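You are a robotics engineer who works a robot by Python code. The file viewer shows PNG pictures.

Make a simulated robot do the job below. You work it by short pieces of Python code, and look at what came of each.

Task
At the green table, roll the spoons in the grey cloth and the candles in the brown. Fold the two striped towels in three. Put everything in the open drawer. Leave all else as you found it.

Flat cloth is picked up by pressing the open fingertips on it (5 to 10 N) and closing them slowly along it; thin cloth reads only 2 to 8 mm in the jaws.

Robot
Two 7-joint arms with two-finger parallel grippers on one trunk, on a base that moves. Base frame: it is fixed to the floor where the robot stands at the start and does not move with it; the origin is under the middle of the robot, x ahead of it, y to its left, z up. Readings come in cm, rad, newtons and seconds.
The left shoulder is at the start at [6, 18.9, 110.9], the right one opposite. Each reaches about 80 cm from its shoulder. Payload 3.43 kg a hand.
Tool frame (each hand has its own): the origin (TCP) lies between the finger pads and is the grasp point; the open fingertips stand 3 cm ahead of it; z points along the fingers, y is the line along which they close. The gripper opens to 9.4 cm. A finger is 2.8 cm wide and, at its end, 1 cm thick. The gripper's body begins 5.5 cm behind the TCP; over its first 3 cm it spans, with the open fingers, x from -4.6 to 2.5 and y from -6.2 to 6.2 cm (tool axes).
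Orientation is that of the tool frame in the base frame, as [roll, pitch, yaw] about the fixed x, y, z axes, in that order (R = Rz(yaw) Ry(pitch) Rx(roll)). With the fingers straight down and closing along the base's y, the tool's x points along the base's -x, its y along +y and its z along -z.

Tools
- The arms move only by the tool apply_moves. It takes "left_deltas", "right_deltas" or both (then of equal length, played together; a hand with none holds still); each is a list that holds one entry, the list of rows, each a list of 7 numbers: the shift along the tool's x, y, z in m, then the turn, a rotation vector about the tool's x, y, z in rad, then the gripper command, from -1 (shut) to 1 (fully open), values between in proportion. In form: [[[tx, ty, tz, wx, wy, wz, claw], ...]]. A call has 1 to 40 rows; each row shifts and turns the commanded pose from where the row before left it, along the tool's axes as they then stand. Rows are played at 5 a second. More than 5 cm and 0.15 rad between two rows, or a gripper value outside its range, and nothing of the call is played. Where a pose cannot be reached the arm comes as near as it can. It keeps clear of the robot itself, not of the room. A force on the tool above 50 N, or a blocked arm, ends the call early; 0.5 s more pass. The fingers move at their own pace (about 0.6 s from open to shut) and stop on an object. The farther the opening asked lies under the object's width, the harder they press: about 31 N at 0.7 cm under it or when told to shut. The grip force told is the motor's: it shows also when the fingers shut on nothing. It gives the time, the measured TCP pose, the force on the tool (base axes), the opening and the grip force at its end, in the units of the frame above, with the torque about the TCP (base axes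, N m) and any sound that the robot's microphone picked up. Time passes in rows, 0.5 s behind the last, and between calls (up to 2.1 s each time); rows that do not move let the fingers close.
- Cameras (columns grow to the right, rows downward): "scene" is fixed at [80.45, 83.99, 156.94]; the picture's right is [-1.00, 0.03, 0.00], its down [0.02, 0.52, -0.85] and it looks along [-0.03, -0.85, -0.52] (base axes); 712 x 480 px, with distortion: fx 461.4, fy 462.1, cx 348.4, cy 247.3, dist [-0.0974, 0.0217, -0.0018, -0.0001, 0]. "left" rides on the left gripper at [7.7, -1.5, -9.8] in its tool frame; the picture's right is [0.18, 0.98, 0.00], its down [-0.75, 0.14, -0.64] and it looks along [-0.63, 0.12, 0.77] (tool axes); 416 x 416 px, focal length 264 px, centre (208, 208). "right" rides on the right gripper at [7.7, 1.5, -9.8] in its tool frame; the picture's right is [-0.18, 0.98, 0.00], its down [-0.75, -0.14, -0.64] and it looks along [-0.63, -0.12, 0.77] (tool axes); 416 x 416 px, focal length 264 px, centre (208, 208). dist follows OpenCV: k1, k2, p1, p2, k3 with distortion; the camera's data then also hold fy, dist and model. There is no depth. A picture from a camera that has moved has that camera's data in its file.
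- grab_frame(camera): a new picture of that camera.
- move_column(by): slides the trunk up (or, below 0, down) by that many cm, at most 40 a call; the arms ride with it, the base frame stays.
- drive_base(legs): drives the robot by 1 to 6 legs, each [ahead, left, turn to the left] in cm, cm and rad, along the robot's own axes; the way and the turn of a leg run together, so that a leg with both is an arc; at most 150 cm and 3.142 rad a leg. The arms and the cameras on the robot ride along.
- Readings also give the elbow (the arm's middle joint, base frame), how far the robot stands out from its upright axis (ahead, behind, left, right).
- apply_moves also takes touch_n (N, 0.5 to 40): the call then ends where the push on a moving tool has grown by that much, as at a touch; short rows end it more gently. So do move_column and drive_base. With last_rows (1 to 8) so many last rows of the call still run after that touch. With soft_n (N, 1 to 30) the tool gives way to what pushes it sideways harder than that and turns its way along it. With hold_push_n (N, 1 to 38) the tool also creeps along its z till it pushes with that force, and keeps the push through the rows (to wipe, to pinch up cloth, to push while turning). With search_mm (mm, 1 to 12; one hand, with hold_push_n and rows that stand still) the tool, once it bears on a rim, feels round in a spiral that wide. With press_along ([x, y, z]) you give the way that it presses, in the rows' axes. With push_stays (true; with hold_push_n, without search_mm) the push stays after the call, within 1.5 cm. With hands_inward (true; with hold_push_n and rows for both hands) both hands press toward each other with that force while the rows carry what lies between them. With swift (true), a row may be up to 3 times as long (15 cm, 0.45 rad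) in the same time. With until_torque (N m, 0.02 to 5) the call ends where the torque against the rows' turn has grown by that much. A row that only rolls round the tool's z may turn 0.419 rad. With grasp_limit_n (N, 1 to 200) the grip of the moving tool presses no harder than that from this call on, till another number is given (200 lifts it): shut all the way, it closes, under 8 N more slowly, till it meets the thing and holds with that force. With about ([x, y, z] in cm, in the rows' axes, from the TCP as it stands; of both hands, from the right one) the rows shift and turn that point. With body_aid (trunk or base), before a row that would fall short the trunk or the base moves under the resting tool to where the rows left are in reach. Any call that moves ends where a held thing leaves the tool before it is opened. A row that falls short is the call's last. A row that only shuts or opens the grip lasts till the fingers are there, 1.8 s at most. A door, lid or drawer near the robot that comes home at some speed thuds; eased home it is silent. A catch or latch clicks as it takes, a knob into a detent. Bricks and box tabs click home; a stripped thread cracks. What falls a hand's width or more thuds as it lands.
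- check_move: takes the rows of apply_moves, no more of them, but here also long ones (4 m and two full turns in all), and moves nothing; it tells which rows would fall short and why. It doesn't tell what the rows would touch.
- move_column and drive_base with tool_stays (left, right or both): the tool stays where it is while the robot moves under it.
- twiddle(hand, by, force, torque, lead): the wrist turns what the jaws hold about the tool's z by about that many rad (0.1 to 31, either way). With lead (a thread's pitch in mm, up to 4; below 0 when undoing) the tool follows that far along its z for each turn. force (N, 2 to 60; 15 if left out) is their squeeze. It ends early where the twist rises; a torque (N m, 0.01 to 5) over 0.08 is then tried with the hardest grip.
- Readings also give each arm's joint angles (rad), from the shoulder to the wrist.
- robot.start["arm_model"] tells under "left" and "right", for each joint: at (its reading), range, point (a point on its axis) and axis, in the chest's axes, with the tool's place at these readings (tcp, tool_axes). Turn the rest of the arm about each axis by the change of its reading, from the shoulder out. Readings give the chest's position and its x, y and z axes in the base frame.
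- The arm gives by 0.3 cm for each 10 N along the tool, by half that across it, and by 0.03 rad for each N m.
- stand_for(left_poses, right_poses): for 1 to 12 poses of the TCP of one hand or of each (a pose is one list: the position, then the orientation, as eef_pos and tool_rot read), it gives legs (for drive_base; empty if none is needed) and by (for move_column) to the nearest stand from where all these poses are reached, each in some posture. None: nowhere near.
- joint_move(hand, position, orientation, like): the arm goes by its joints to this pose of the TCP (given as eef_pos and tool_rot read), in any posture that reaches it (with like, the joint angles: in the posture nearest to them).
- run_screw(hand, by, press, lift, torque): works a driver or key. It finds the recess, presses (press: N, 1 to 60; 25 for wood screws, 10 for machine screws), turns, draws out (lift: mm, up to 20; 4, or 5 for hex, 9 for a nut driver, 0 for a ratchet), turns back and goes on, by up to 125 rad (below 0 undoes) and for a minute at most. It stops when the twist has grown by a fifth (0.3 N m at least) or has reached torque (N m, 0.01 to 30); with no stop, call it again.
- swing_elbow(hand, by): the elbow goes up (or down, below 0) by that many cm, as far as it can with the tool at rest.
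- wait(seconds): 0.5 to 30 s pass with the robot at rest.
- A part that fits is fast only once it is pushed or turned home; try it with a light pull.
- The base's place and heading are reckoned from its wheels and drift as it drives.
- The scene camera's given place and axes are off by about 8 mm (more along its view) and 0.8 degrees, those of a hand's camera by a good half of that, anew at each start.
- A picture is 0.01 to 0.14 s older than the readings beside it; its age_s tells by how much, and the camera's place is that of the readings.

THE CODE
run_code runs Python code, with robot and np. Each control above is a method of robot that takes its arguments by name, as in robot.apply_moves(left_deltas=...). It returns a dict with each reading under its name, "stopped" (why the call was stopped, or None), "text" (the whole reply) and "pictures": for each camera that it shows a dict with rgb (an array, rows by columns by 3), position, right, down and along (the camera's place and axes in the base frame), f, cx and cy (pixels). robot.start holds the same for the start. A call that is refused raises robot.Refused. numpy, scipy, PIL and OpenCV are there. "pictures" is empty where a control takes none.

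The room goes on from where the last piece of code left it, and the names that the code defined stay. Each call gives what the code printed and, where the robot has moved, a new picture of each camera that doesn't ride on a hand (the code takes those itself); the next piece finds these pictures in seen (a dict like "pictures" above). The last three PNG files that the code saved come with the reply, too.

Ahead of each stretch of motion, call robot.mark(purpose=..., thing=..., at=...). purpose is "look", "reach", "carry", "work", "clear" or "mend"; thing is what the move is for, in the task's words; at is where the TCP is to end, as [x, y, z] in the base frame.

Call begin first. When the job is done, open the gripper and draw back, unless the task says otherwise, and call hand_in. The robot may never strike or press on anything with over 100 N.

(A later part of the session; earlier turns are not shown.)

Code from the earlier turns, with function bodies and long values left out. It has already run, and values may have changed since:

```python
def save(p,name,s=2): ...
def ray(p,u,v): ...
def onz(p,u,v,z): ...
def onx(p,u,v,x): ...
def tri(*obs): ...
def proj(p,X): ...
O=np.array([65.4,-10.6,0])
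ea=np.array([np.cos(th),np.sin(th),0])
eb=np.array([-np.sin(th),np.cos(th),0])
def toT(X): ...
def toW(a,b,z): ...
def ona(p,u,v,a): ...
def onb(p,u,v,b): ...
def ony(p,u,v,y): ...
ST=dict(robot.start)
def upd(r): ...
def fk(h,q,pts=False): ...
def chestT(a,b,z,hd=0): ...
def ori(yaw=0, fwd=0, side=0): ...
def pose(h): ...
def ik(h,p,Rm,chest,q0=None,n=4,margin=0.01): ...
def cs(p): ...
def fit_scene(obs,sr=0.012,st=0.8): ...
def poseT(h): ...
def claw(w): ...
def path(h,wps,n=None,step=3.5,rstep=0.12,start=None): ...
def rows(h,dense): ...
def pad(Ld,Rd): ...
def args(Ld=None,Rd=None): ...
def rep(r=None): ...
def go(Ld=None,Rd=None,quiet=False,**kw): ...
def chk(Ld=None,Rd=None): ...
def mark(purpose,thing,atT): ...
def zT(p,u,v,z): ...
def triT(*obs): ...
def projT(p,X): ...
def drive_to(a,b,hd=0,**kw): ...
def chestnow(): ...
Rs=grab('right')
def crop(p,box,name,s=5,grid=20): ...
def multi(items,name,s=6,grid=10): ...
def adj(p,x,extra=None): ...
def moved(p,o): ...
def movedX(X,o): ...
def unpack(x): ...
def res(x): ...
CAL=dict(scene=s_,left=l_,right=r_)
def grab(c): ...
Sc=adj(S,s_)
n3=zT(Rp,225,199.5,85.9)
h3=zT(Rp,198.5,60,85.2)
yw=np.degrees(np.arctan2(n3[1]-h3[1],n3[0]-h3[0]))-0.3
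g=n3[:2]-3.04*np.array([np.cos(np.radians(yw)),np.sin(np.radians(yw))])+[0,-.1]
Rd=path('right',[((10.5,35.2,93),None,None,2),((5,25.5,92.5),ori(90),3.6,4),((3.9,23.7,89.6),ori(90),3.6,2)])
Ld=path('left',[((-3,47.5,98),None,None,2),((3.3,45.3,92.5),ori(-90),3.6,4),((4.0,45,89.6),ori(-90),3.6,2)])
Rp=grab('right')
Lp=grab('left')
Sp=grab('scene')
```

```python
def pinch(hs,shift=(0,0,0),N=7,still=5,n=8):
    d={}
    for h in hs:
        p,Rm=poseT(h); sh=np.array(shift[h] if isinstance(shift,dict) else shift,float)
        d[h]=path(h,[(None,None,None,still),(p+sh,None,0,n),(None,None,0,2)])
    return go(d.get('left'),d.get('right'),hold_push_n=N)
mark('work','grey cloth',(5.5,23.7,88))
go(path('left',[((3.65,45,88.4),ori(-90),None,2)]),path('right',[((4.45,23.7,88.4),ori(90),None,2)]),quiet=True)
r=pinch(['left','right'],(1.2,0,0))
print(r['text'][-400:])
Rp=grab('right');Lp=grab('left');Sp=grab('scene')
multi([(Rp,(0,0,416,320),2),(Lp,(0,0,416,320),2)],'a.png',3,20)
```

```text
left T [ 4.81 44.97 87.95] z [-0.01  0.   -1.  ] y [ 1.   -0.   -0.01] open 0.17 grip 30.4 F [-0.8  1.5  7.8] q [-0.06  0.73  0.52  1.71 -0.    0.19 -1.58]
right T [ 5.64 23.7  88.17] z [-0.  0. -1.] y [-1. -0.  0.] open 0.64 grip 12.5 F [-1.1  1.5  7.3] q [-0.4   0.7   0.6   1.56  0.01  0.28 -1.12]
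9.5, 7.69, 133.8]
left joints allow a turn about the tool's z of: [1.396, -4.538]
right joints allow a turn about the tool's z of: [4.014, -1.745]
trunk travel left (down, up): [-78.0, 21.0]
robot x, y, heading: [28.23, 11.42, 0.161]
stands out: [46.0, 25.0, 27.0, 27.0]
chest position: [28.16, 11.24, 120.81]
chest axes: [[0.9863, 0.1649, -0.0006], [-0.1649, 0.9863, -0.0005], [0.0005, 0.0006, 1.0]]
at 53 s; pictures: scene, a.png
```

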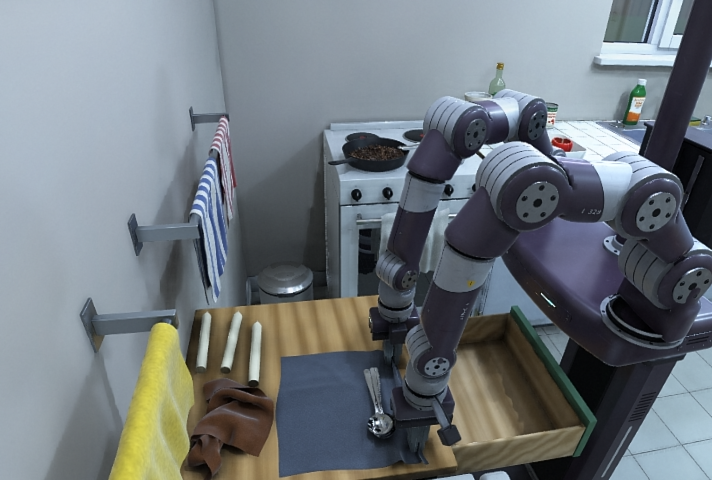

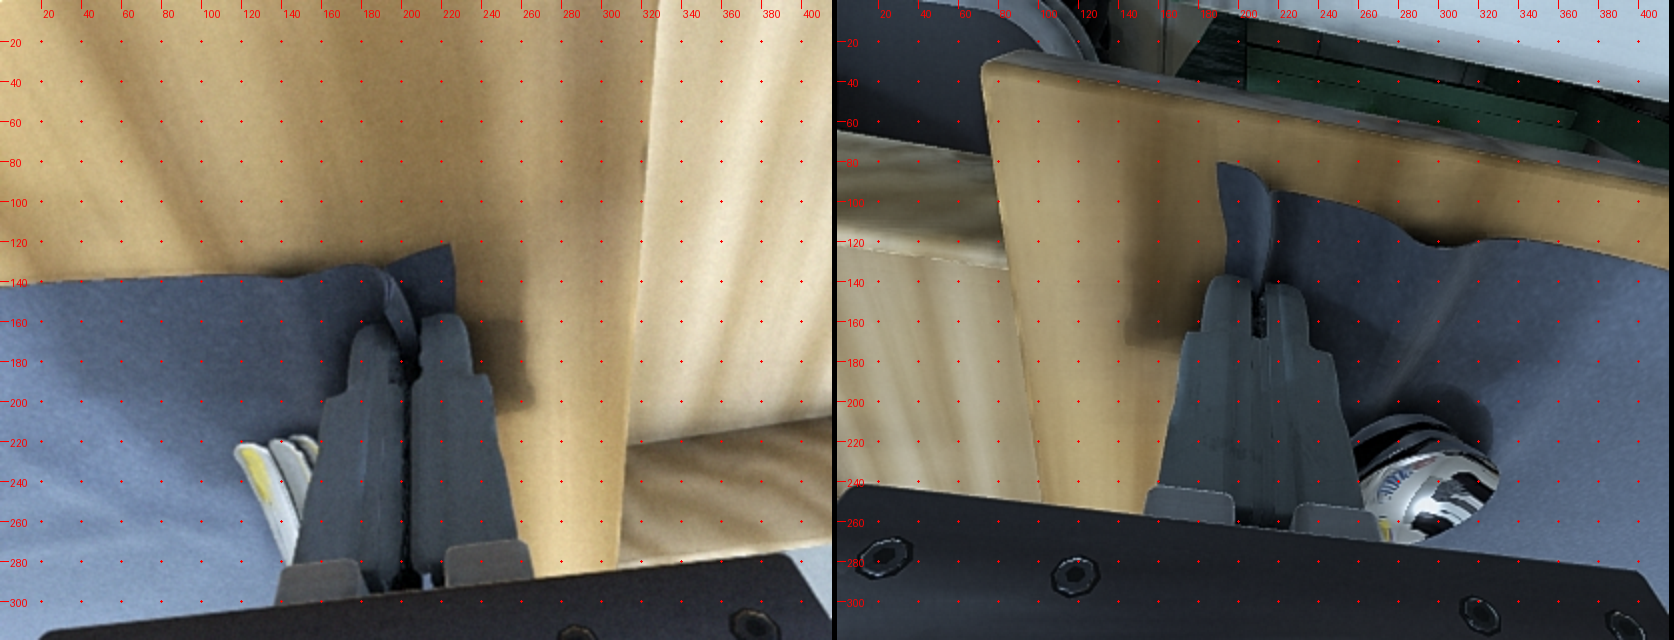

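```python
mark('work','grey cloth',(13,23.5,91))
Ld=path('left',[((5.2,45,89.8),ori(-90),0,2),((6.5,45.1,91.6),None,0,2),((9,45.2,92.6),None,0,2),((11.5,45.2,92.4),ori(-90,-4),0,2),((13.2,45.2,91.6),ori(-90,-8),0,2)])
Rd=path('right',[((5.8,23.7,90.0),ori(90),0,2),((6.9,23.6,91.7),None,0,2),((9.2,23.5,92.6),None,0,2),((11.5,23.5,92.4),ori(90,-4),0,2),((13.2,23.5,91.6),ori(90,-8),0,2)])
chk(Ld,Rd)
go(Ld,Rd)
Rp=grab('right');Lp=grab('left');Sp=grab('scene')
multi([(Rp,(0,0,416,320),2),(Lp,(0,0,416,320),2)],'a.png',3,20)
crop(Sp,(290,320,460,480),'b.png',5,20)
```

```text
every row is in reach
left T [13.12 45.23 91.42] z [-0.13  0.   -0.99] y [ 0.99  0.01 -0.13] open 0.17 grip 30.7 F [-0.2 -0.1  0.1] q [-0.05  0.9   0.3   1.38 -0.    0.68 -1.57]
right T [13.14 23.44 91.42] z [-0.13  0.   -0.99] y [-0.99  0.    0.13] open 0.62 grip 11.9 F [0.2 0.5 0.3] q [-0.3   0.87  0.4   1.28  0.08  0.72 -1.27]
at 56 s; pictures: scene, a.png, b.png
```

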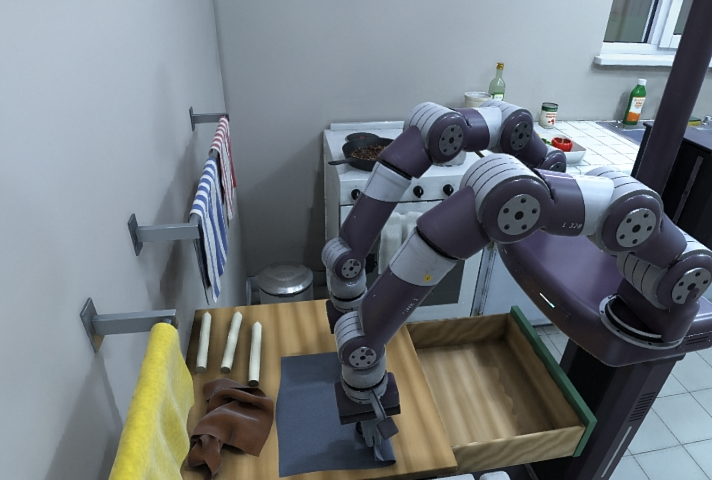

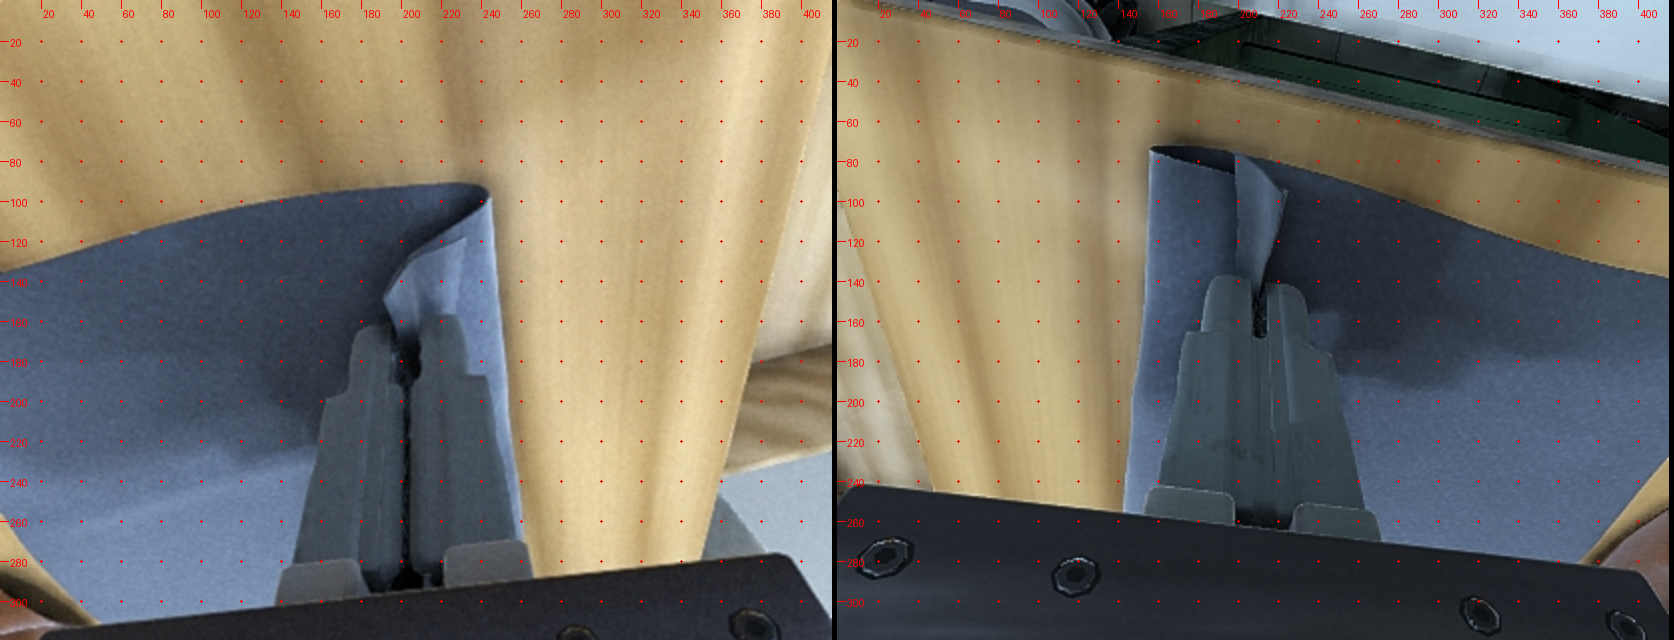

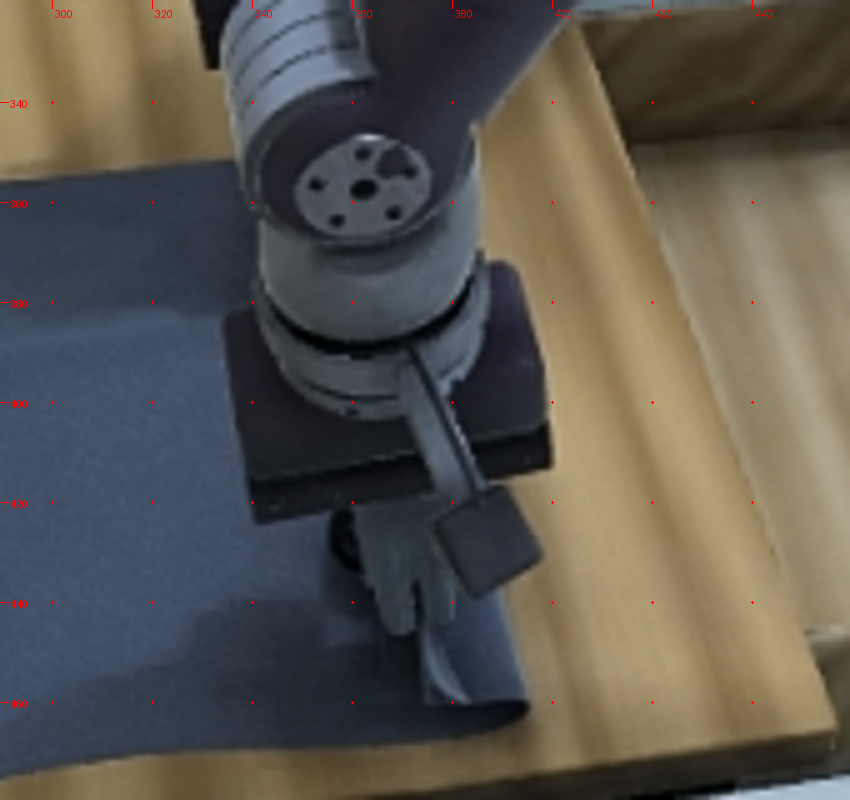

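```python
Ld=path('left',[((14.3,45.3,91.1),None,0,1),((14.6,45.3,91.0),None,1.3,2),((17,45.3,90.4),ori(-90,-4),1.3,2),((19.5,45.3,90.2),ori(-90,0),1.6,2),((23,45.2,92.5),ori(-90,0),3.0,2)])
Rd=path('right',[((14.3,23.4,90.9),None,0,1),((14.6,23.4,90.6),None,1.5,2),((17,23.4,89.9),ori(90,-4),1.5,2),((19.5,23.4,89.9),ori(90,0),1.8,2),((23,23.5,92.5),ori(90,0),3.0,2)])
chk(Ld,Rd)
go(Ld,Rd)
Rp=grab('right');Lp=grab('left');Sp=grab('scene')
multi([(Rp,(0,0,416,320),2),(Lp,(0,0,416,320),2)],'a.png',3,20)
crop(Sp,(260,320,460,480),'b.png',5,20)
```

```text
every row is in reach
left T [23.04 45.12 92.42] z [-0.01  0.   -1.  ] y [ 1.   -0.   -0.01] open 3.02 grip 0.0 F [ 0.2 -0.   0. ] q [-0.06  1.14  0.14  1.02 -0.    0.84 -1.58]
right T [23.07 23.55 92.45] z [-0. -0. -1.] y [-1.  0.  0.] open 3.0 grip 0.2 F [-0.3  0.2  0.2] q [-0.25  1.11  0.22  0.95 -0.    0.86 -1.25]
at 58 s; pictures: scene, a.png, b.png
```

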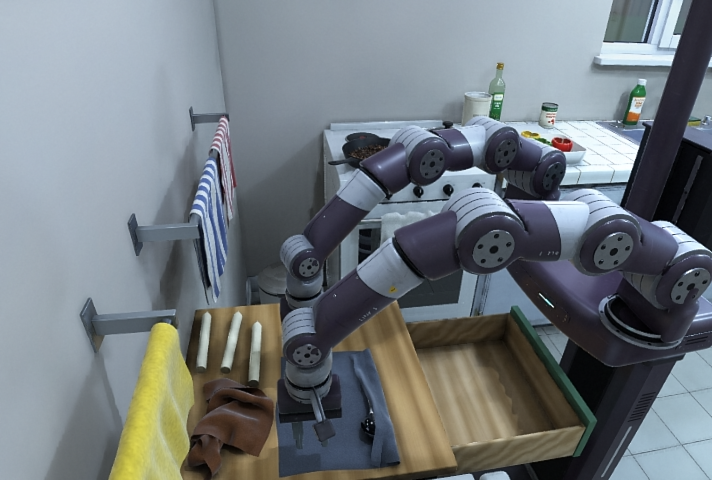

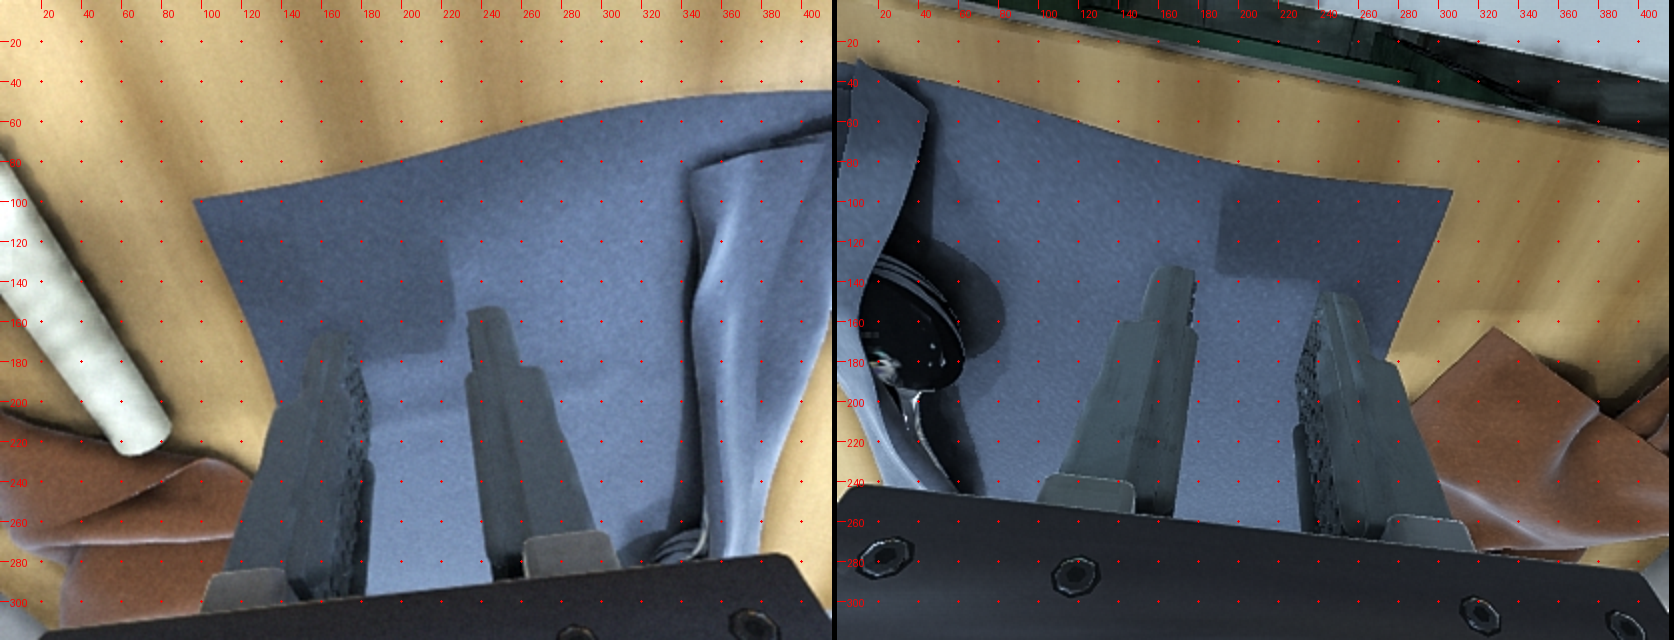

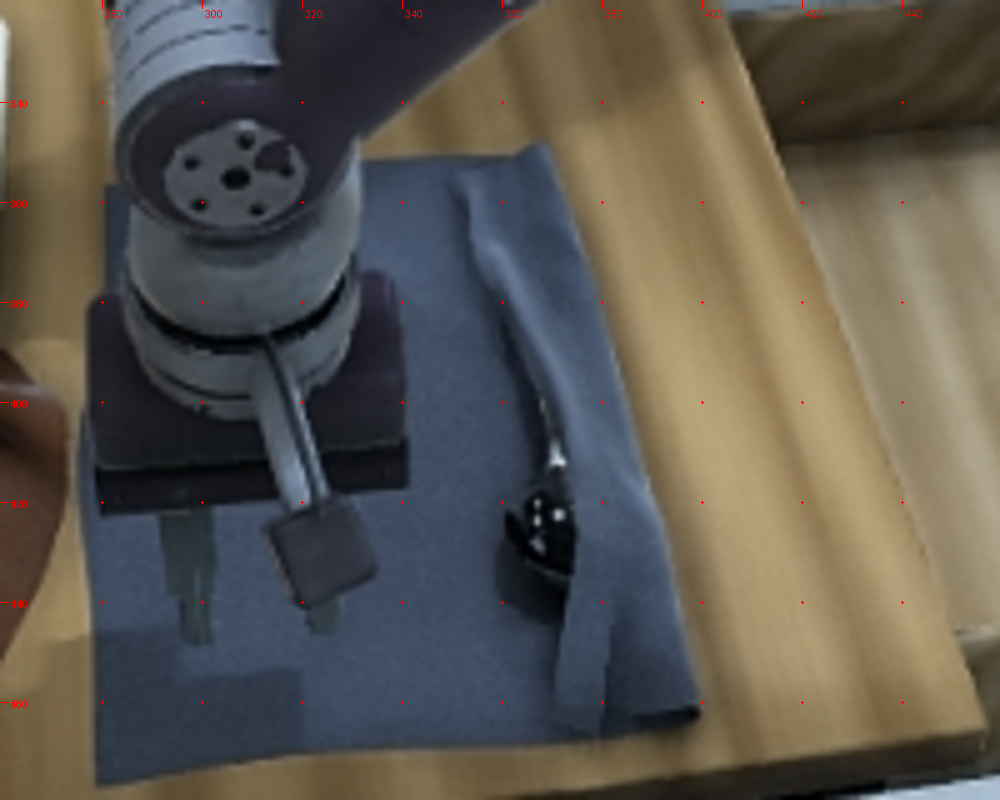

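```python
multi([(Rp,(300,30,416,290),4),(Lp,(0,20,100,260),4),(Sp,(340,340,410,475),7)],'a.png',3,20)
print('R far edge',[zT(Rp,u,v,85.1) for u,v in [(96,99),(120,150),(137,200)]],'flap',[zT(Rp,u,v,86) for u,v in [(347,85),(346,150),(351,220)]])
print('L far edge',[zT(Lp,u,v,85.1) for u,v in [(307,94),(290,140),(275,178)]],'bowl',zT(Lp,62,170,86.5))
print('S',[zT(Sp,u,v,85.3) for u,v in [(369,348),(399.5,462),(371,465),(381,464),(351,354),(361,423),(279,476.5),(281,356.5)]])
```

```text
R far edge [array([29.14, 19.22, 85.1 ]), array([29.03, 22.7 , 85.1 ]), array([29.4 , 27.04, 85.1 ])] flap [array([14.59, 20.92, 86.  ]), array([14.1 , 25.05, 86.  ]), array([12.86, 31.5 , 86.  ])]
L far edge [array([28.61, 48.32, 85.1 ]), array([28.73, 45.26, 85.1 ]), array([28.78, 42.1 , 85.1 ])] bowl [13.63 40.91 86.5 ]
S [array([ 9.49, 19.57, 85.3 ]), array([ 8.73, 47.81, 85.3 ]), array([13.67, 47.77, 85.3 ]), array([11.95, 47.79, 85.3 ]), array([13.66, 20.96, 85.3 ]), array([14.11, 38.99, 85.3 ]), array([29.22, 48.2 , 85.3 ]), array([28.72, 20.1 , 85.3 ])]
at 58 s; pictures: a.png
```

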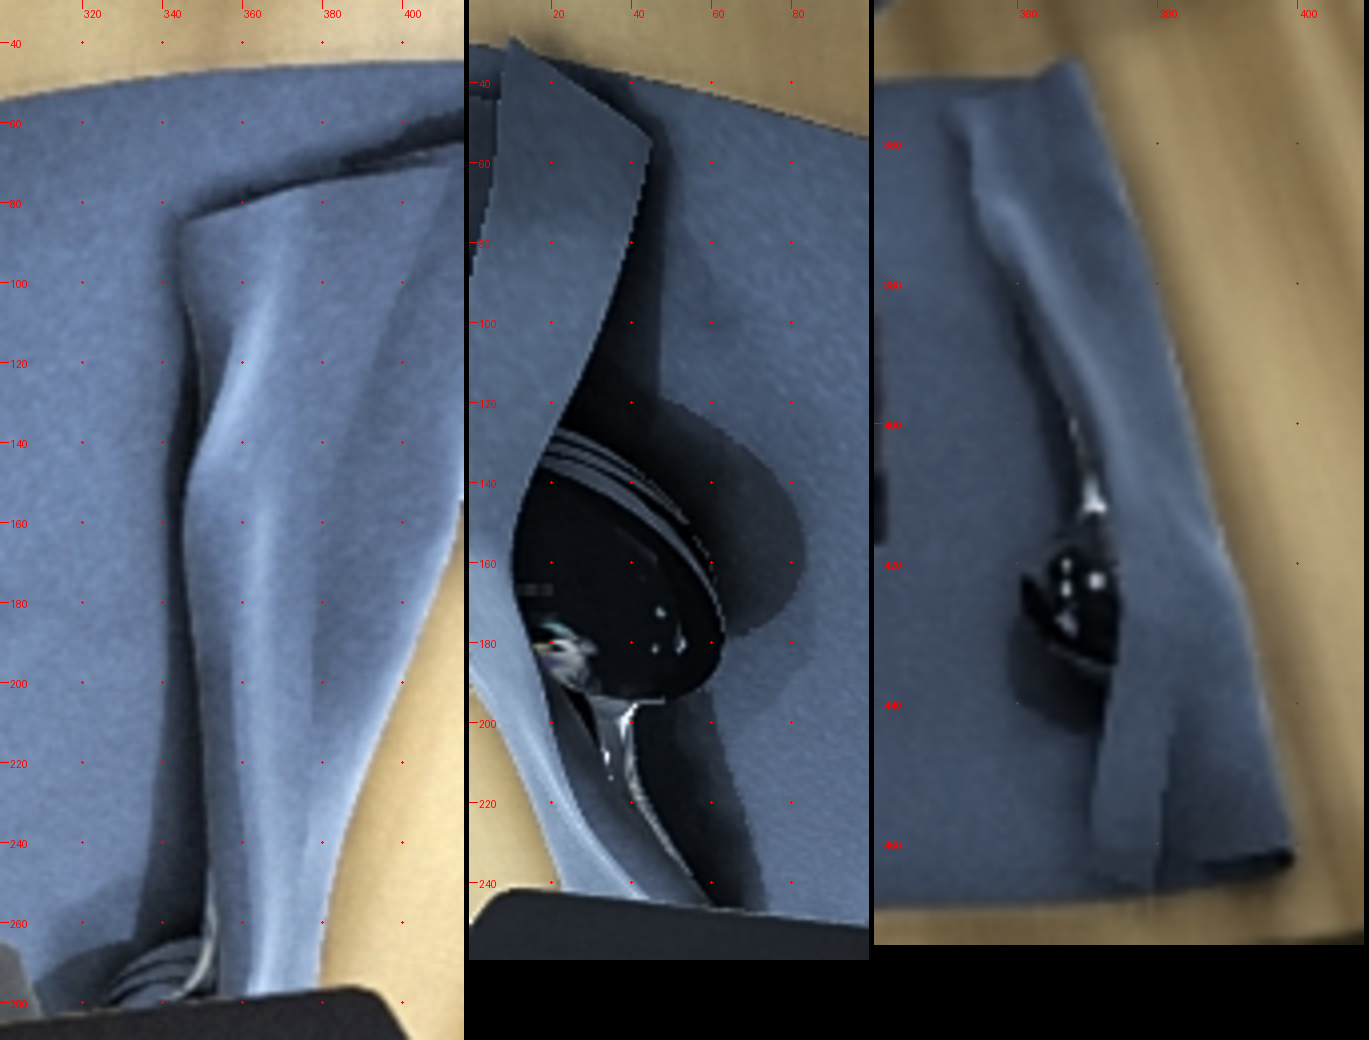

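```python
Ld=path('left',[((26.2,45,90),ori(-90),3.2,2),((26.3,45,88.4),ori(-90),3.2,2)])
Rd=path('right',[((26.5,23,90),ori(90,2),3.2,2),((26.6,22.8,88.5),ori(90,2),3.2,2)])
chk(Ld,Rd)
Rd0=path('right',[((26.6,22.8,88.0),ori(90,0),3.2,2)]);chk(None,Rd0)
```

```text
every row is in reach
every row is in reach
at 58 s; pictures: scene
```

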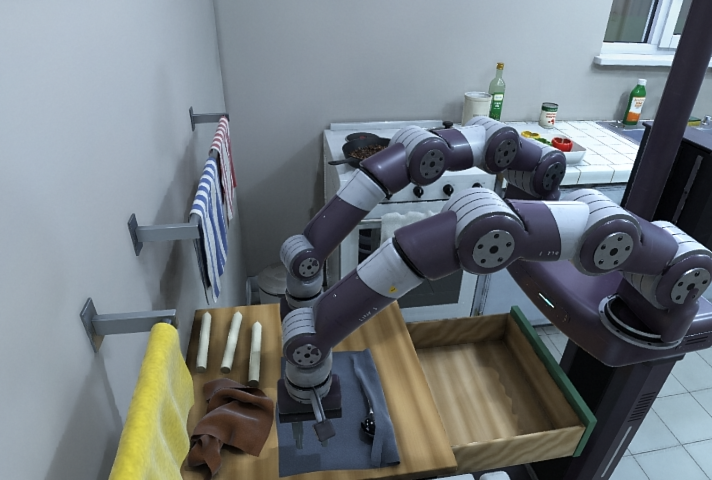

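```python
mark('reach','grey cloth',(26.6,22.8,88.2))
go(path('left',[((26.2,45,90),ori(-90),3.2,2),((26.3,45,88.35),ori(-90),3.2,2)]),path('right',[((26.5,23,90),ori(90,1),3.2,2),((26.6,22.8,88.5),ori(90,1),3.2,2)]),quiet=True)
mark('work','grey cloth',(25.5,22.8,88.2))
r=pinch(['left','right'],(-1.0,0,0),still=4,n=7)
Rp=grab('right');Lp=grab('left');Sp=grab('scene')
multi([(Rp,(0,0,416,320),2),(Lp,(0,0,416,320),2)],'a.png',3,20)
```

```text
left T [26.36 45.04 88.3 ] z [ 0. -0. -1.] y [ 1. -0.  0.] open 3.02 grip 0.0 F [0.  0.2 0. ] q [-0.06  1.44  0.01  0.72  0.    0.97 -1.58]
right T [26.69 22.84 88.25] z [ 0.01 -0.   -1.  ] y [-1.   -0.01 -0.01] open 3.0 grip 0.5 F [-0.6  0.8  3.2] q [-0.22  1.4   0.1   0.66 -0.01  0.96 -1.29]
at 60 s; pictures: scene, a.png
```

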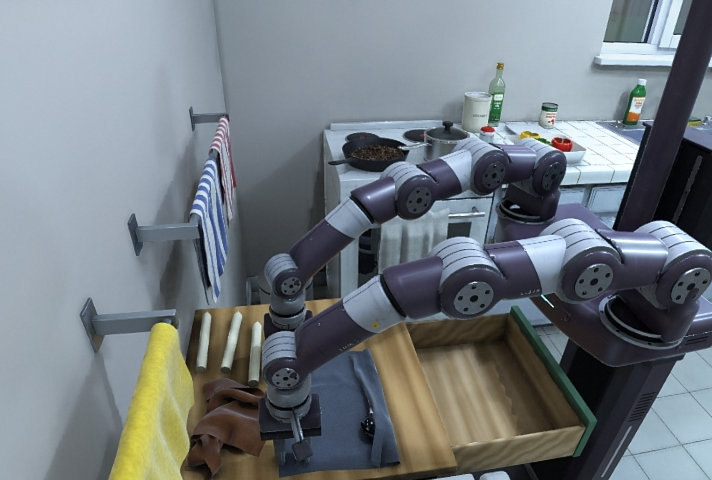

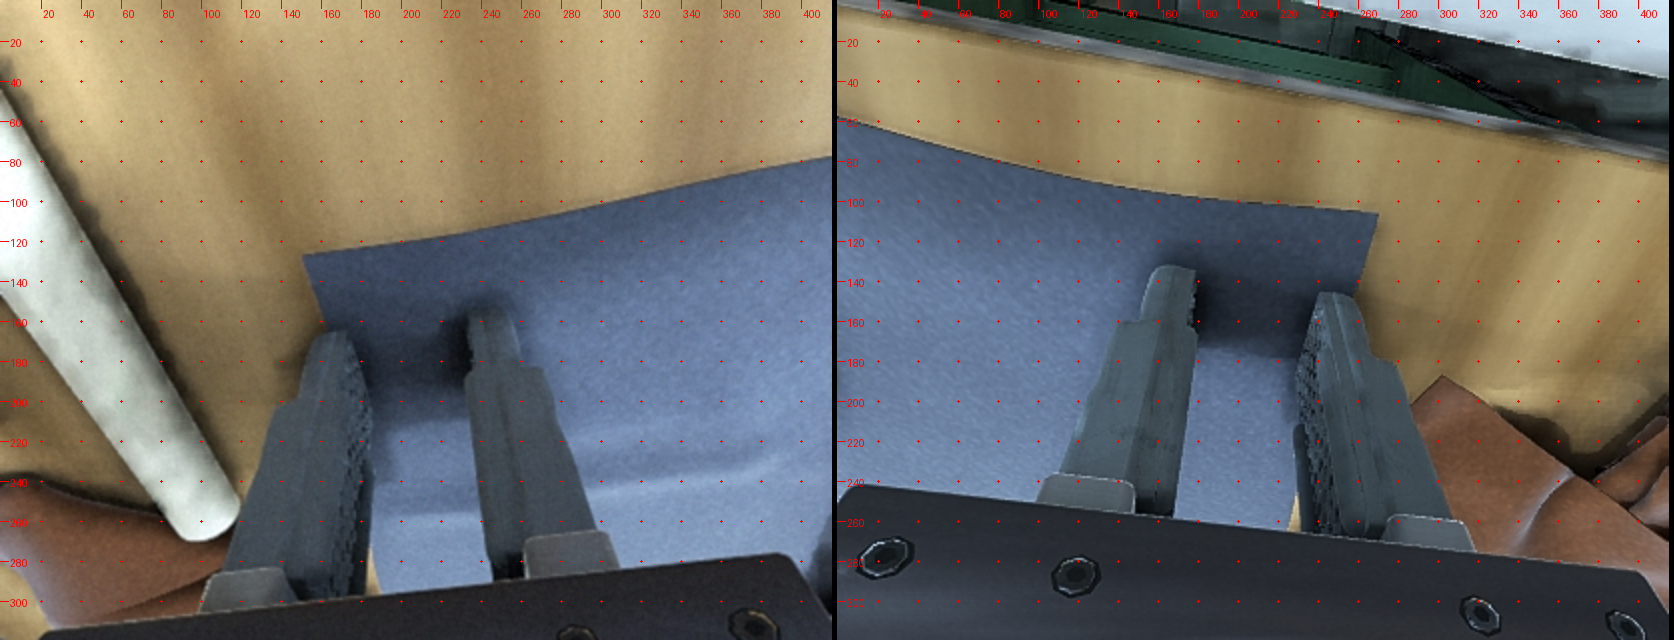

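```python
print(r['text'])
```

```text
t: 60.3
left_eef_pos: [87.07, 36.87, 88.3]
left_tool_rot: [3.141, 0.002, 1.668]
left_wrist_force: [0.0, 0.2, 0.0]
left_wrist_torque: [-0.02, -0.01, 0.01]
left_opening: 3.02
left_grasp_force: 0.0
left_joint angles: [-0.058, 1.44, 0.007, 0.724, 0.002, 0.967, -1.581]
left_elbow: [62.6, 34.2, 121.41]
left hand out of reach, approached as far as the arm can: row 1 (row 1: joint 6 at its end (1 is at the shoulder); short by 0.0 cm and 0.0 rad)
right_eef_pos: [89.65, 14.82, 88.25]
right_tool_rot: [-3.127, -0.002, -1.464]
right_wrist_force: [-0.7, 0.7, 3.2]
right_wrist_torque: [-0.1, 0.08, -0.02]
right_opening: 3.0
right_grasp_force: 0.5
right_joint angles: [-0.222, 1.403, 0.098, 0.661, -0.007, 0.963, -1.286]
right_elbow: [66.51, 5.51, 121.1]
left joints allow a turn about the tool's z of: [1.396, -4.538]
right joints allow a turn about the tool's z of: [4.189, -1.745]
trunk travel left (down, up): [-78.0, 21.0]
robot x, y, heading: [28.23, 11.42, 0.161]
stands out: [68.0, 25.0, 26.0, 27.0]
chest position: [28.39, 11.24, 120.79]
chest axes: [[0.9863, 0.1648, -0.0026], [-0.1648, 0.9863, -0.0004], [0.0026, 0.0008, 1.0]]
at 60 s; pictures: none, as the robot has not moved
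```

```python
go(path('left',[((25.7,45,88.35),ori(-90,0.6),3.0,1)]),path('right',[((26.6,22.8,88.55),ori(90,1),3.0,1),((26.0,22.8,88.5),ori(90,0.6),3.0,1)]),quiet=True)
r=pinch(['left','right'],(-1.0,0,0),still=4,n=7)
print([l for l in r['text'].split('\n') if 'reach' in l or 'short' in l])
Rp=grab('right');Lp=grab('left');Sp=grab('scene')
multi([(Rp,(0,0,416,320),2),(Lp,(0,0,416,320),2)],'a.png',3,20)
```

```text
left T [24.71 44.95 87.8 ] z [ 0.01 -0.   -1.  ] y [ 1.   -0.    0.01] open 0.0 grip 0.3 F [-0.5 -0.8  8.7] q [-0.06  1.33  0.09  0.86  0.    0.84 -1.58]
right T [25.1  22.72 88.22] z [ 0.02  0.   -1.  ] y [-1.    0.   -0.02] open 0.73 grip 18.4 F [1.9 0.7 7.1] q [-0.23  1.29  0.18  0.79 -0.    0.86 -1.27]
[]
at 65 s; pictures: scene, a.png
```

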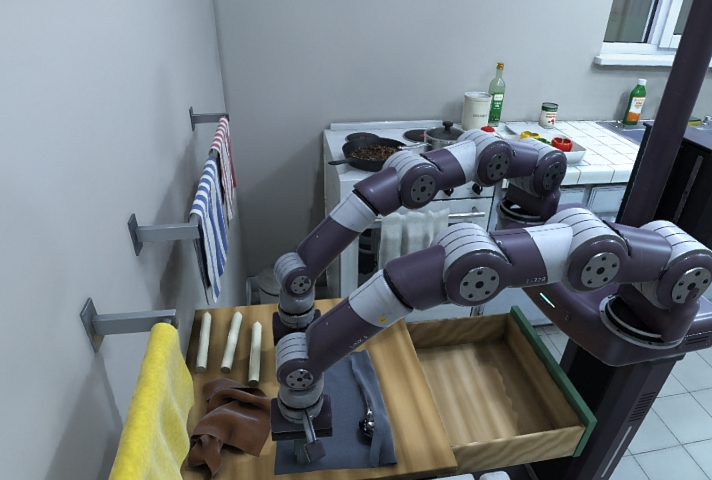

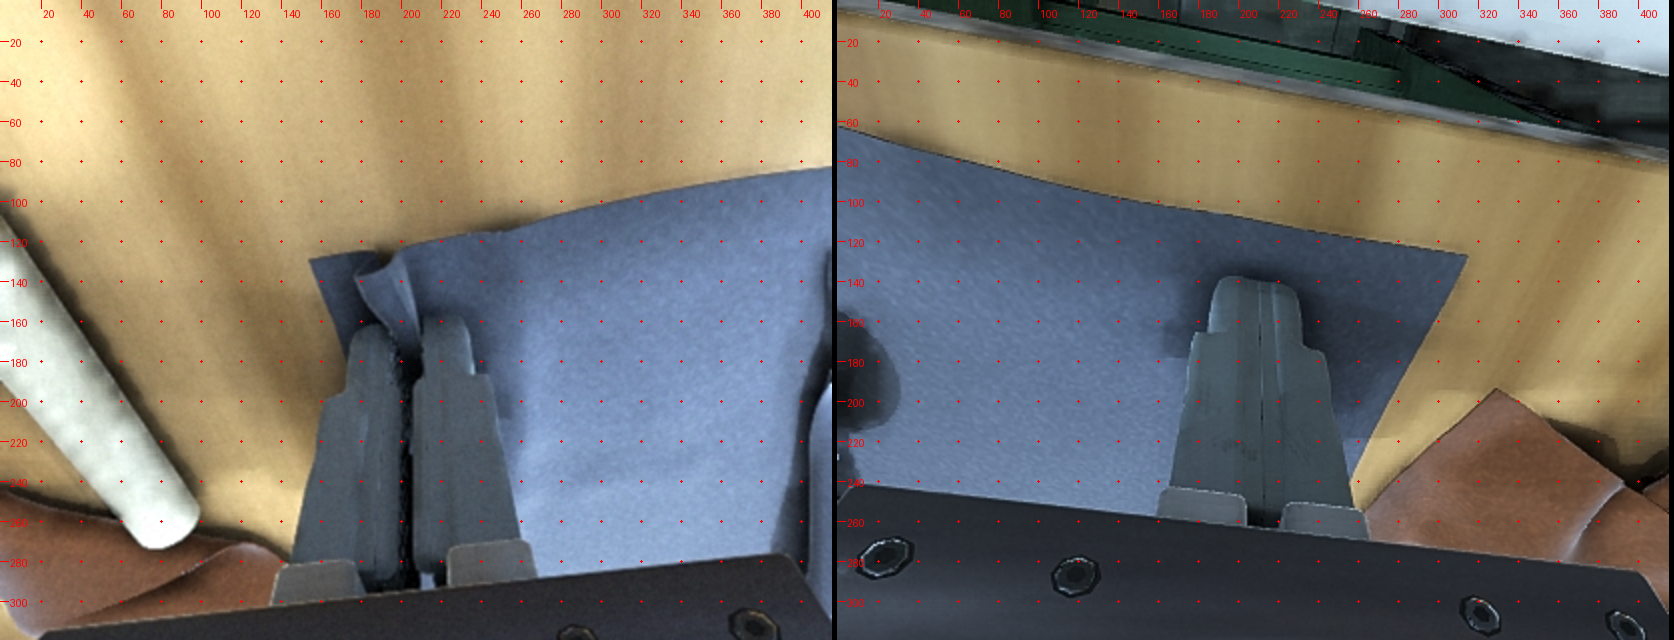

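```python
print(zT(Lp,314,127,85),zT(Lp,285,190,85))
mark('mend','grey cloth',(25.3,45,88))
go(path('left',[((24.8,45,88.7),ori(-90,0),0,1),((25.5,45,88.7),ori(-90,-0.3),4.0,2),((25.6,45,88.1),None,4.0,1)]),None)
r=pinch(['left'],(-0.6,0,0),N=9,still=5,n=10)
print([l for l in r['text'].split('\n') if 'reach' in l or 'short' in l])
Lp=grab('left')
multi([(Lp,(0,0,416,320),2)],'a.png',3,20)
```

```text
[29.53 47.77 85.  ] [29.53 43.88 85.  ]
left T [25.52 45.12 87.82] z [-0.01  0.   -1.  ] y [ 1.   -0.   -0.01] open 4.0 grip 0.0 F [-0.3 -0.2  0.6] q [-0.06  1.4   0.04  0.78  0.    0.92 -1.58]
right T [25.09 22.72 88.22] z [ 0.02  0.   -1.  ] y [-1.    0.   -0.02] open 0.73 grip 18.0 F [1.2 0.2 7.9] q [-0.23  1.29  0.18  0.79 -0.    0.86 -1.27]
left T [24.98 45.03 87.8 ] z [-0.  0. -1.] y [ 1. -0. -0.] open 0.2 grip 30.9 F [ 1.3 -0.8  9.9] q [-0.06  1.37  0.06  0.81 -0.    0.9  -1.58]
right T [25.06 22.74 88.22] z [ 0.02  0.   -1.  ] y [-1.    0.   -0.02] open 0.73 grip 17.9 F [0.2 0.1 5.8] q [-0.23  1.29  0.18  0.78 -0.    0.87 -1.27]
[]
at 72 s; pictures: scene, a.png
```

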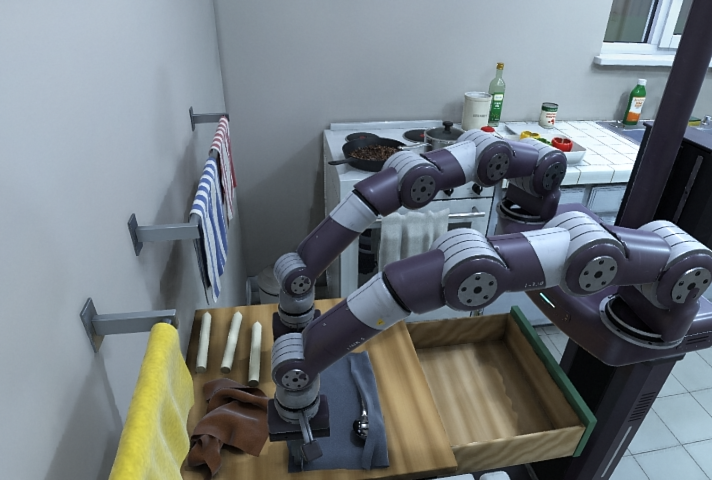

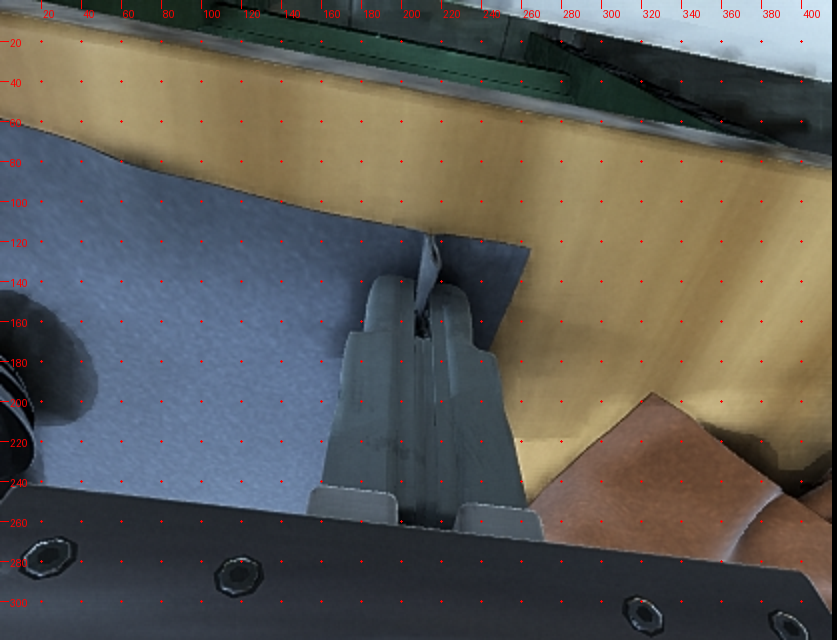

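```python
ZH=dict(left=84.85,right=85.05)   # table height as each arm reads it
def tipw(h,a,b,ht,Rm,w=None,n=None):
    p=np.array([a,b,ZH[h]+ht])-3*Rm[:,2]
    return (p,Rm,w) if n is None else (p,Rm,w,n)
arc=[(24.6,2.0,3),(23.2,5.1,7),(19.6,8.7,13),(15,10.0,19),(11.4,8.8,25),(8.9,6.0,31),(8.2,3.6,35),(8.3,2.0,35)]
Ld=path('left',[tipw('left',a,45,h,ori(-90,f),0,2) for a,h,f in arc])
Rd=path('right',[tipw('right',a-0.9*i/7,22.7,h+0.3*np.sin(i/7*np.pi),ori(90,f),0,2) for i,(a,h,f) in enumerate(arc)])
chk(Ld,Rd)
mark('work','grey cloth',tuple(Rd[-1][0]))
go(Ld,Rd)
Rp=grab('right');Lp=grab('left');Sp=grab('scene')
multi([(Rp,(0,0,416,320),2),(Lp,(0,0,416,320),2)],'a.png',3,20)
crop(Sp,(300,320,460,480),'b.png',5,20)
```

```text
every row is in reach
left T [ 6.48 44.99 89.  ] z [ 0.57  0.   -0.82] y [ 0.82 -0.    0.57] open 0.2 grip 30.9 F [ 0.1 -1.   0. ] q [-0.06  0.56  0.86  1.84 -0.   -0.72 -1.58]
right T [ 5.57 22.79 89.25] z [ 0.57 -0.   -0.82] y [-0.82  0.   -0.57] open 0.7 grip 18.0 F [-0.3  1.8  0.6] q [-0.57  0.04  1.64  1.18 -2.15  0.42  1.17]
at 75 s; pictures: scene, a.png, b.png
```

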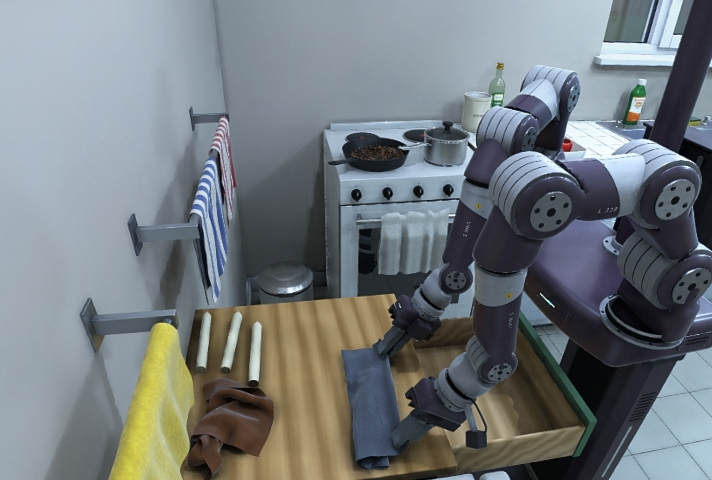

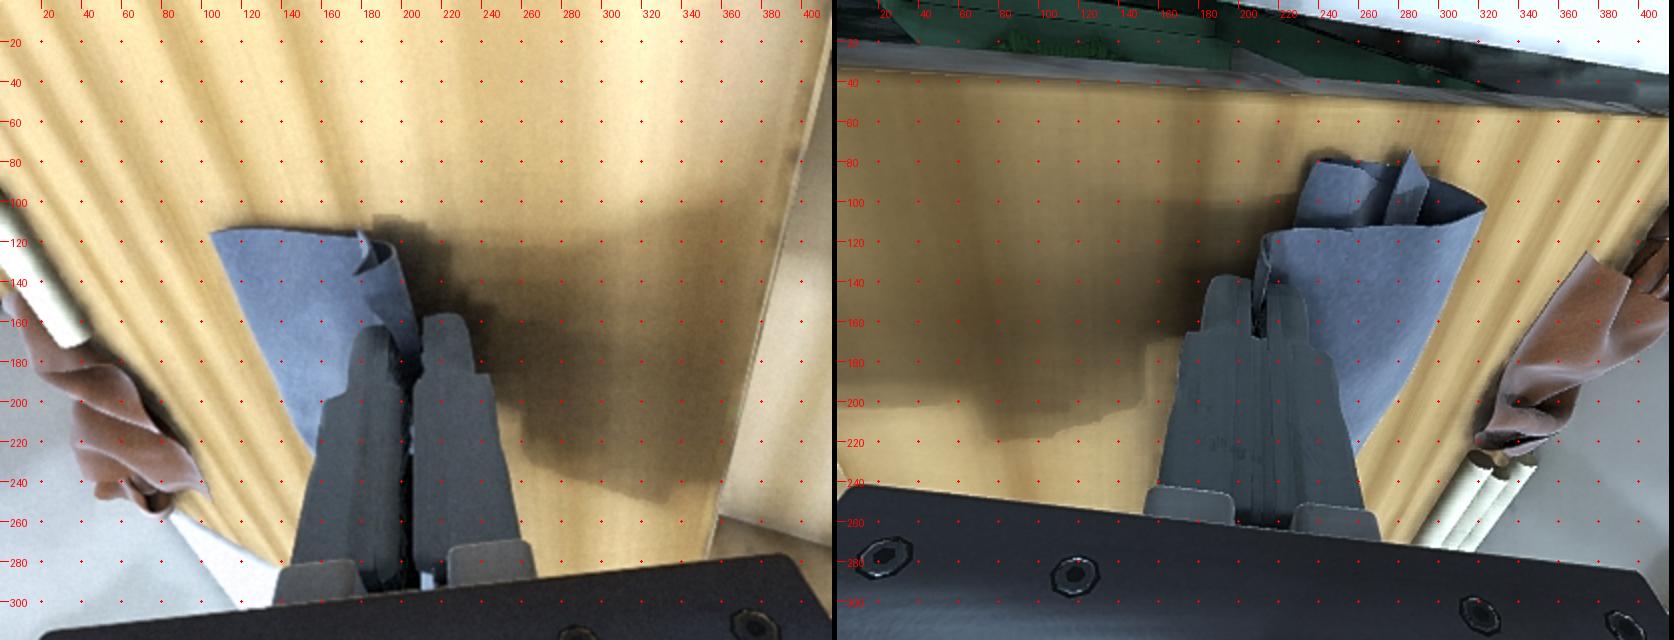

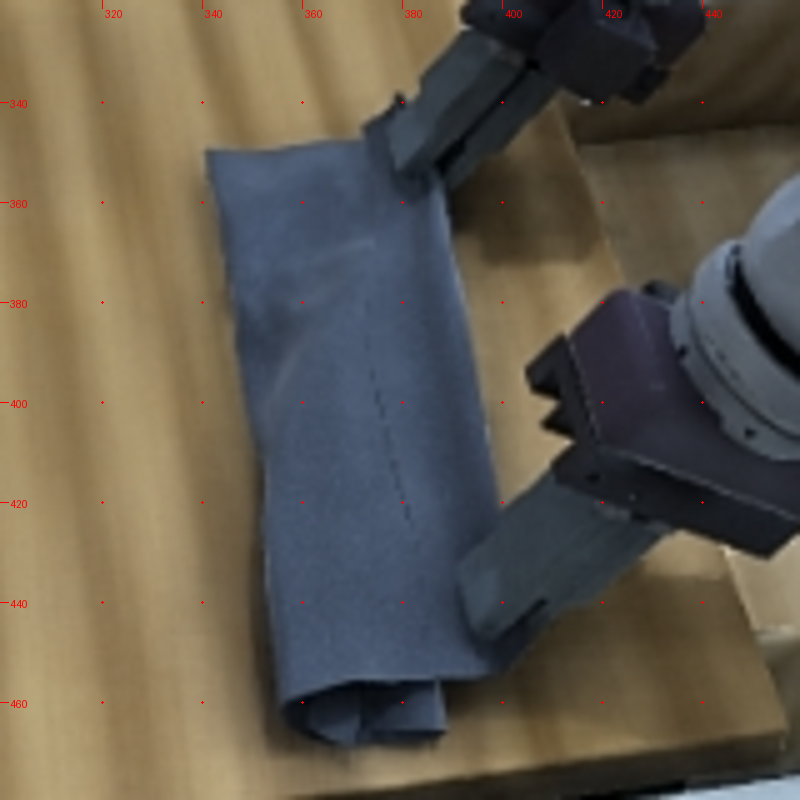

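```python
def aT(p,u,v,a):
    o,d=ray(p,u,v); return toT(o+d*(a-(o-O)@ea)/(d@ea)).round(1)
def bT(p,u,v,b):
    o,d=ray(p,u,v); return toT(o+d*(b-(o-O)@eb)/(d@eb)).round(1)
for aw in (50.5,51.5,52.5):
    B=[aT(Sc,u,v,aw) for u,v in [(191,118),(134,233),(88,324)]]
    E=[bT(Sc,u,v,b[1]) for (u,v),b in zip([(223,116),(194,228),(162,322)],B)]
    ar=E[1][0]
    print(aw,B,E)
    print('   blue',[aT(Sc,u,v,ar-1) for u,v in [(200,213),(215,302),(216,161)]],'red',[aT(Sc,u,v,ar-1) for u,v in [(218,150),(229,220),(226,118)]])
Rs2=adj(Rs,CAL['right'])
print('drawer floor',[triT((Sc,415.5,348.5),(Rs2,150,78))], [zT(Rs2,u,v,z) for u,v,z in [(150,78,72),(131,0,72),(362,45,72),(368,0,72),(128,78,80),(405,20,80)]])
print([bT(Sp,u,v,8) for u,v in [(417,348),(460,345),(410,323)]],[bT(Sp,u,v,42.5) for u,v in [(452,446),(584,426),(573,455)]])
```

```text
50.5 [array([ 50.5, -33.1, 122.4]), array([ 50.5,  24.7, 119.7]), array([ 50.5,  46.9, 119.3])] [array([ 42. , -33.1, 122.6]), array([ 40.7,  24.7, 120.1]), array([ 41.4,  46.9, 119. ])]
   blue [array([ 39.7,  22.8, 121.8]), array([ 39.7,  23.4, 103.6]), array([ 39.7,   0.4, 122.4])] red [array([ 39.7,  -3.9, 123.2]), array([ 39.7,  -6.1, 105.1]), array([ 39.7, -22. , 125.1])]
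51.5 [array([ 51.5, -37.8, 121.1]), array([ 51.5,  22.2, 118.3]), array([ 51.5,  45.2, 117.9])] [array([ 42.6, -37.8, 121.3]), array([ 41.3,  22.2, 118.7]), array([ 42. ,  45.2, 117.6])]
   blue [array([ 40.3,  20.1, 120.5]), array([ 40.3,  20.7, 101.6]), array([ 40.3,  -3.1, 121.1])] red [array([ 40.3,  -7.6, 122. ]), array([ 40.3,  -9.9, 103.2]), array([ 40.3, -26.4, 123.9])]
52.5 [array([ 52.5, -42.6, 119.8]), array([ 52.5,  19.6, 116.9]), array([ 52.5,  43.5, 116.5])] [array([ 43.3, -42.6, 120. ]), array([ 41.9,  19.6, 117.3]), array([ 42.7,  43.5, 116.2])]
   blue [array([ 40.9,  17.4, 119.1]), array([40.9, 18.1, 99.5]), array([ 40.9,  -6.6, 119.8])] red [array([ 40.9, -11.3, 120.7]), array([ 40.9, -13.6, 101.2]), array([ 40.9, -30.8, 122.6])]
drawer floor [(array([-1.71, 10.01, 76.85]), [2.81, 2.81])] [array([ 1.66,  7.06, 72.  ]), array([-8.9 ,  7.05, 72.  ]), array([ 1.01, 41.65, 72.  ]), array([-4.68, 41.15, 72.  ]), array([-0.39,  5.87, 80.  ]), array([-2.7 , 42.59, 80.  ])]
[array([-5.5,  8. , 72.6]), array([-17.2,   8. ,  72.3]), array([-2.9,  8. , 81.4])] [array([-3. , 42.5, 80.1]), array([-30.5,  42.5,  80.8]), array([-31.3,  42.5,  70.9])]
at 75 s; pictures: none, as the robot has not moved
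```

```python
Ld=path('left',[tipw('left',7.5,45,1.7,ori(-90,36),0,1),tipw('left',7.3,45,1.7,ori(-90,36),1.5,2),tipw('left',3.0,45,1.7,ori(-90,36),1.8,3),tipw('left',1.5,44,5,ori(-90,28),4,2)])
Rd=path('right',[tipw('right',6.0,22.7,1.7,ori(90,36),0,1),tipw('right',5.8,22.7,1.7,ori(90,36),1.7,2),tipw('right',1.5,22.7,1.7,ori(90,36),2,3),tipw('right',0.5,21,5,ori(90,30),3,2)])
Ld2=path('left',[tipw('left',9,38,8,ori(-90,8),8.5,4),tipw('left',12.5,36.2,6,ori(-90,0),8.5,2)],start=(Ld[-1][0],Ld[-1][1]))
Ld2=[(p,R_,claw(4+4.5*min(1,(i+1)/3))) for i,(p,R_,g) in enumerate(Ld2)]
Rd2=path('right',[tipw('right',6,10,12,ori(80,20),4,6)],start=(Rd[-1][0],Rd[-1][1]))
Rd2=[(p,R_,claw(4)) for p,R_,g in Rd2]
chk(Ld+Ld2,Rd+Rd2)
mark('clear','grey cloth',tuple(Ld2[-1][0]))
go(Ld+Ld2,Rd+Rd2)
Rp=grab('right');Lp=grab('left');Sp=grab('scene')
multi([(Rp,(0,0,416,320),2),(Lp,(0,0,416,320),2)],'a.png',3,20)
crop(Sp,(300,320,460,480),'b.png',5,20)
```

```text
left hand would fall short: row 12, 13, 14 (row 12: the arm can't take that pose from this posture; short by 2.3 cm and 0.07 rad; another posture of the arm reaches the last pose; with body_aid the robot looks for a place from which the rows are in reach)
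left T [ 6.89 39.35 95.04] z [ 0.21 -0.   -0.98] y [0.98 0.   0.21] open 8.46 grip 0.1 F [0.3 0.3 0.1] q [-0.23  0.68  0.2   2.07  1.04 -0.04 -2.44]
right T [ 2.97 13.54 97.46] z [ 0.4  -0.   -0.92] y [-0.91  0.12 -0.4 ] open 4.0 grip 0.0 F [-0.1  0.3  0.4] q [-0.22 -0.17  1.23  1.81 -2.39  0.18  1.21]
at 79 s; pictures: scene, a.png, b.png
```

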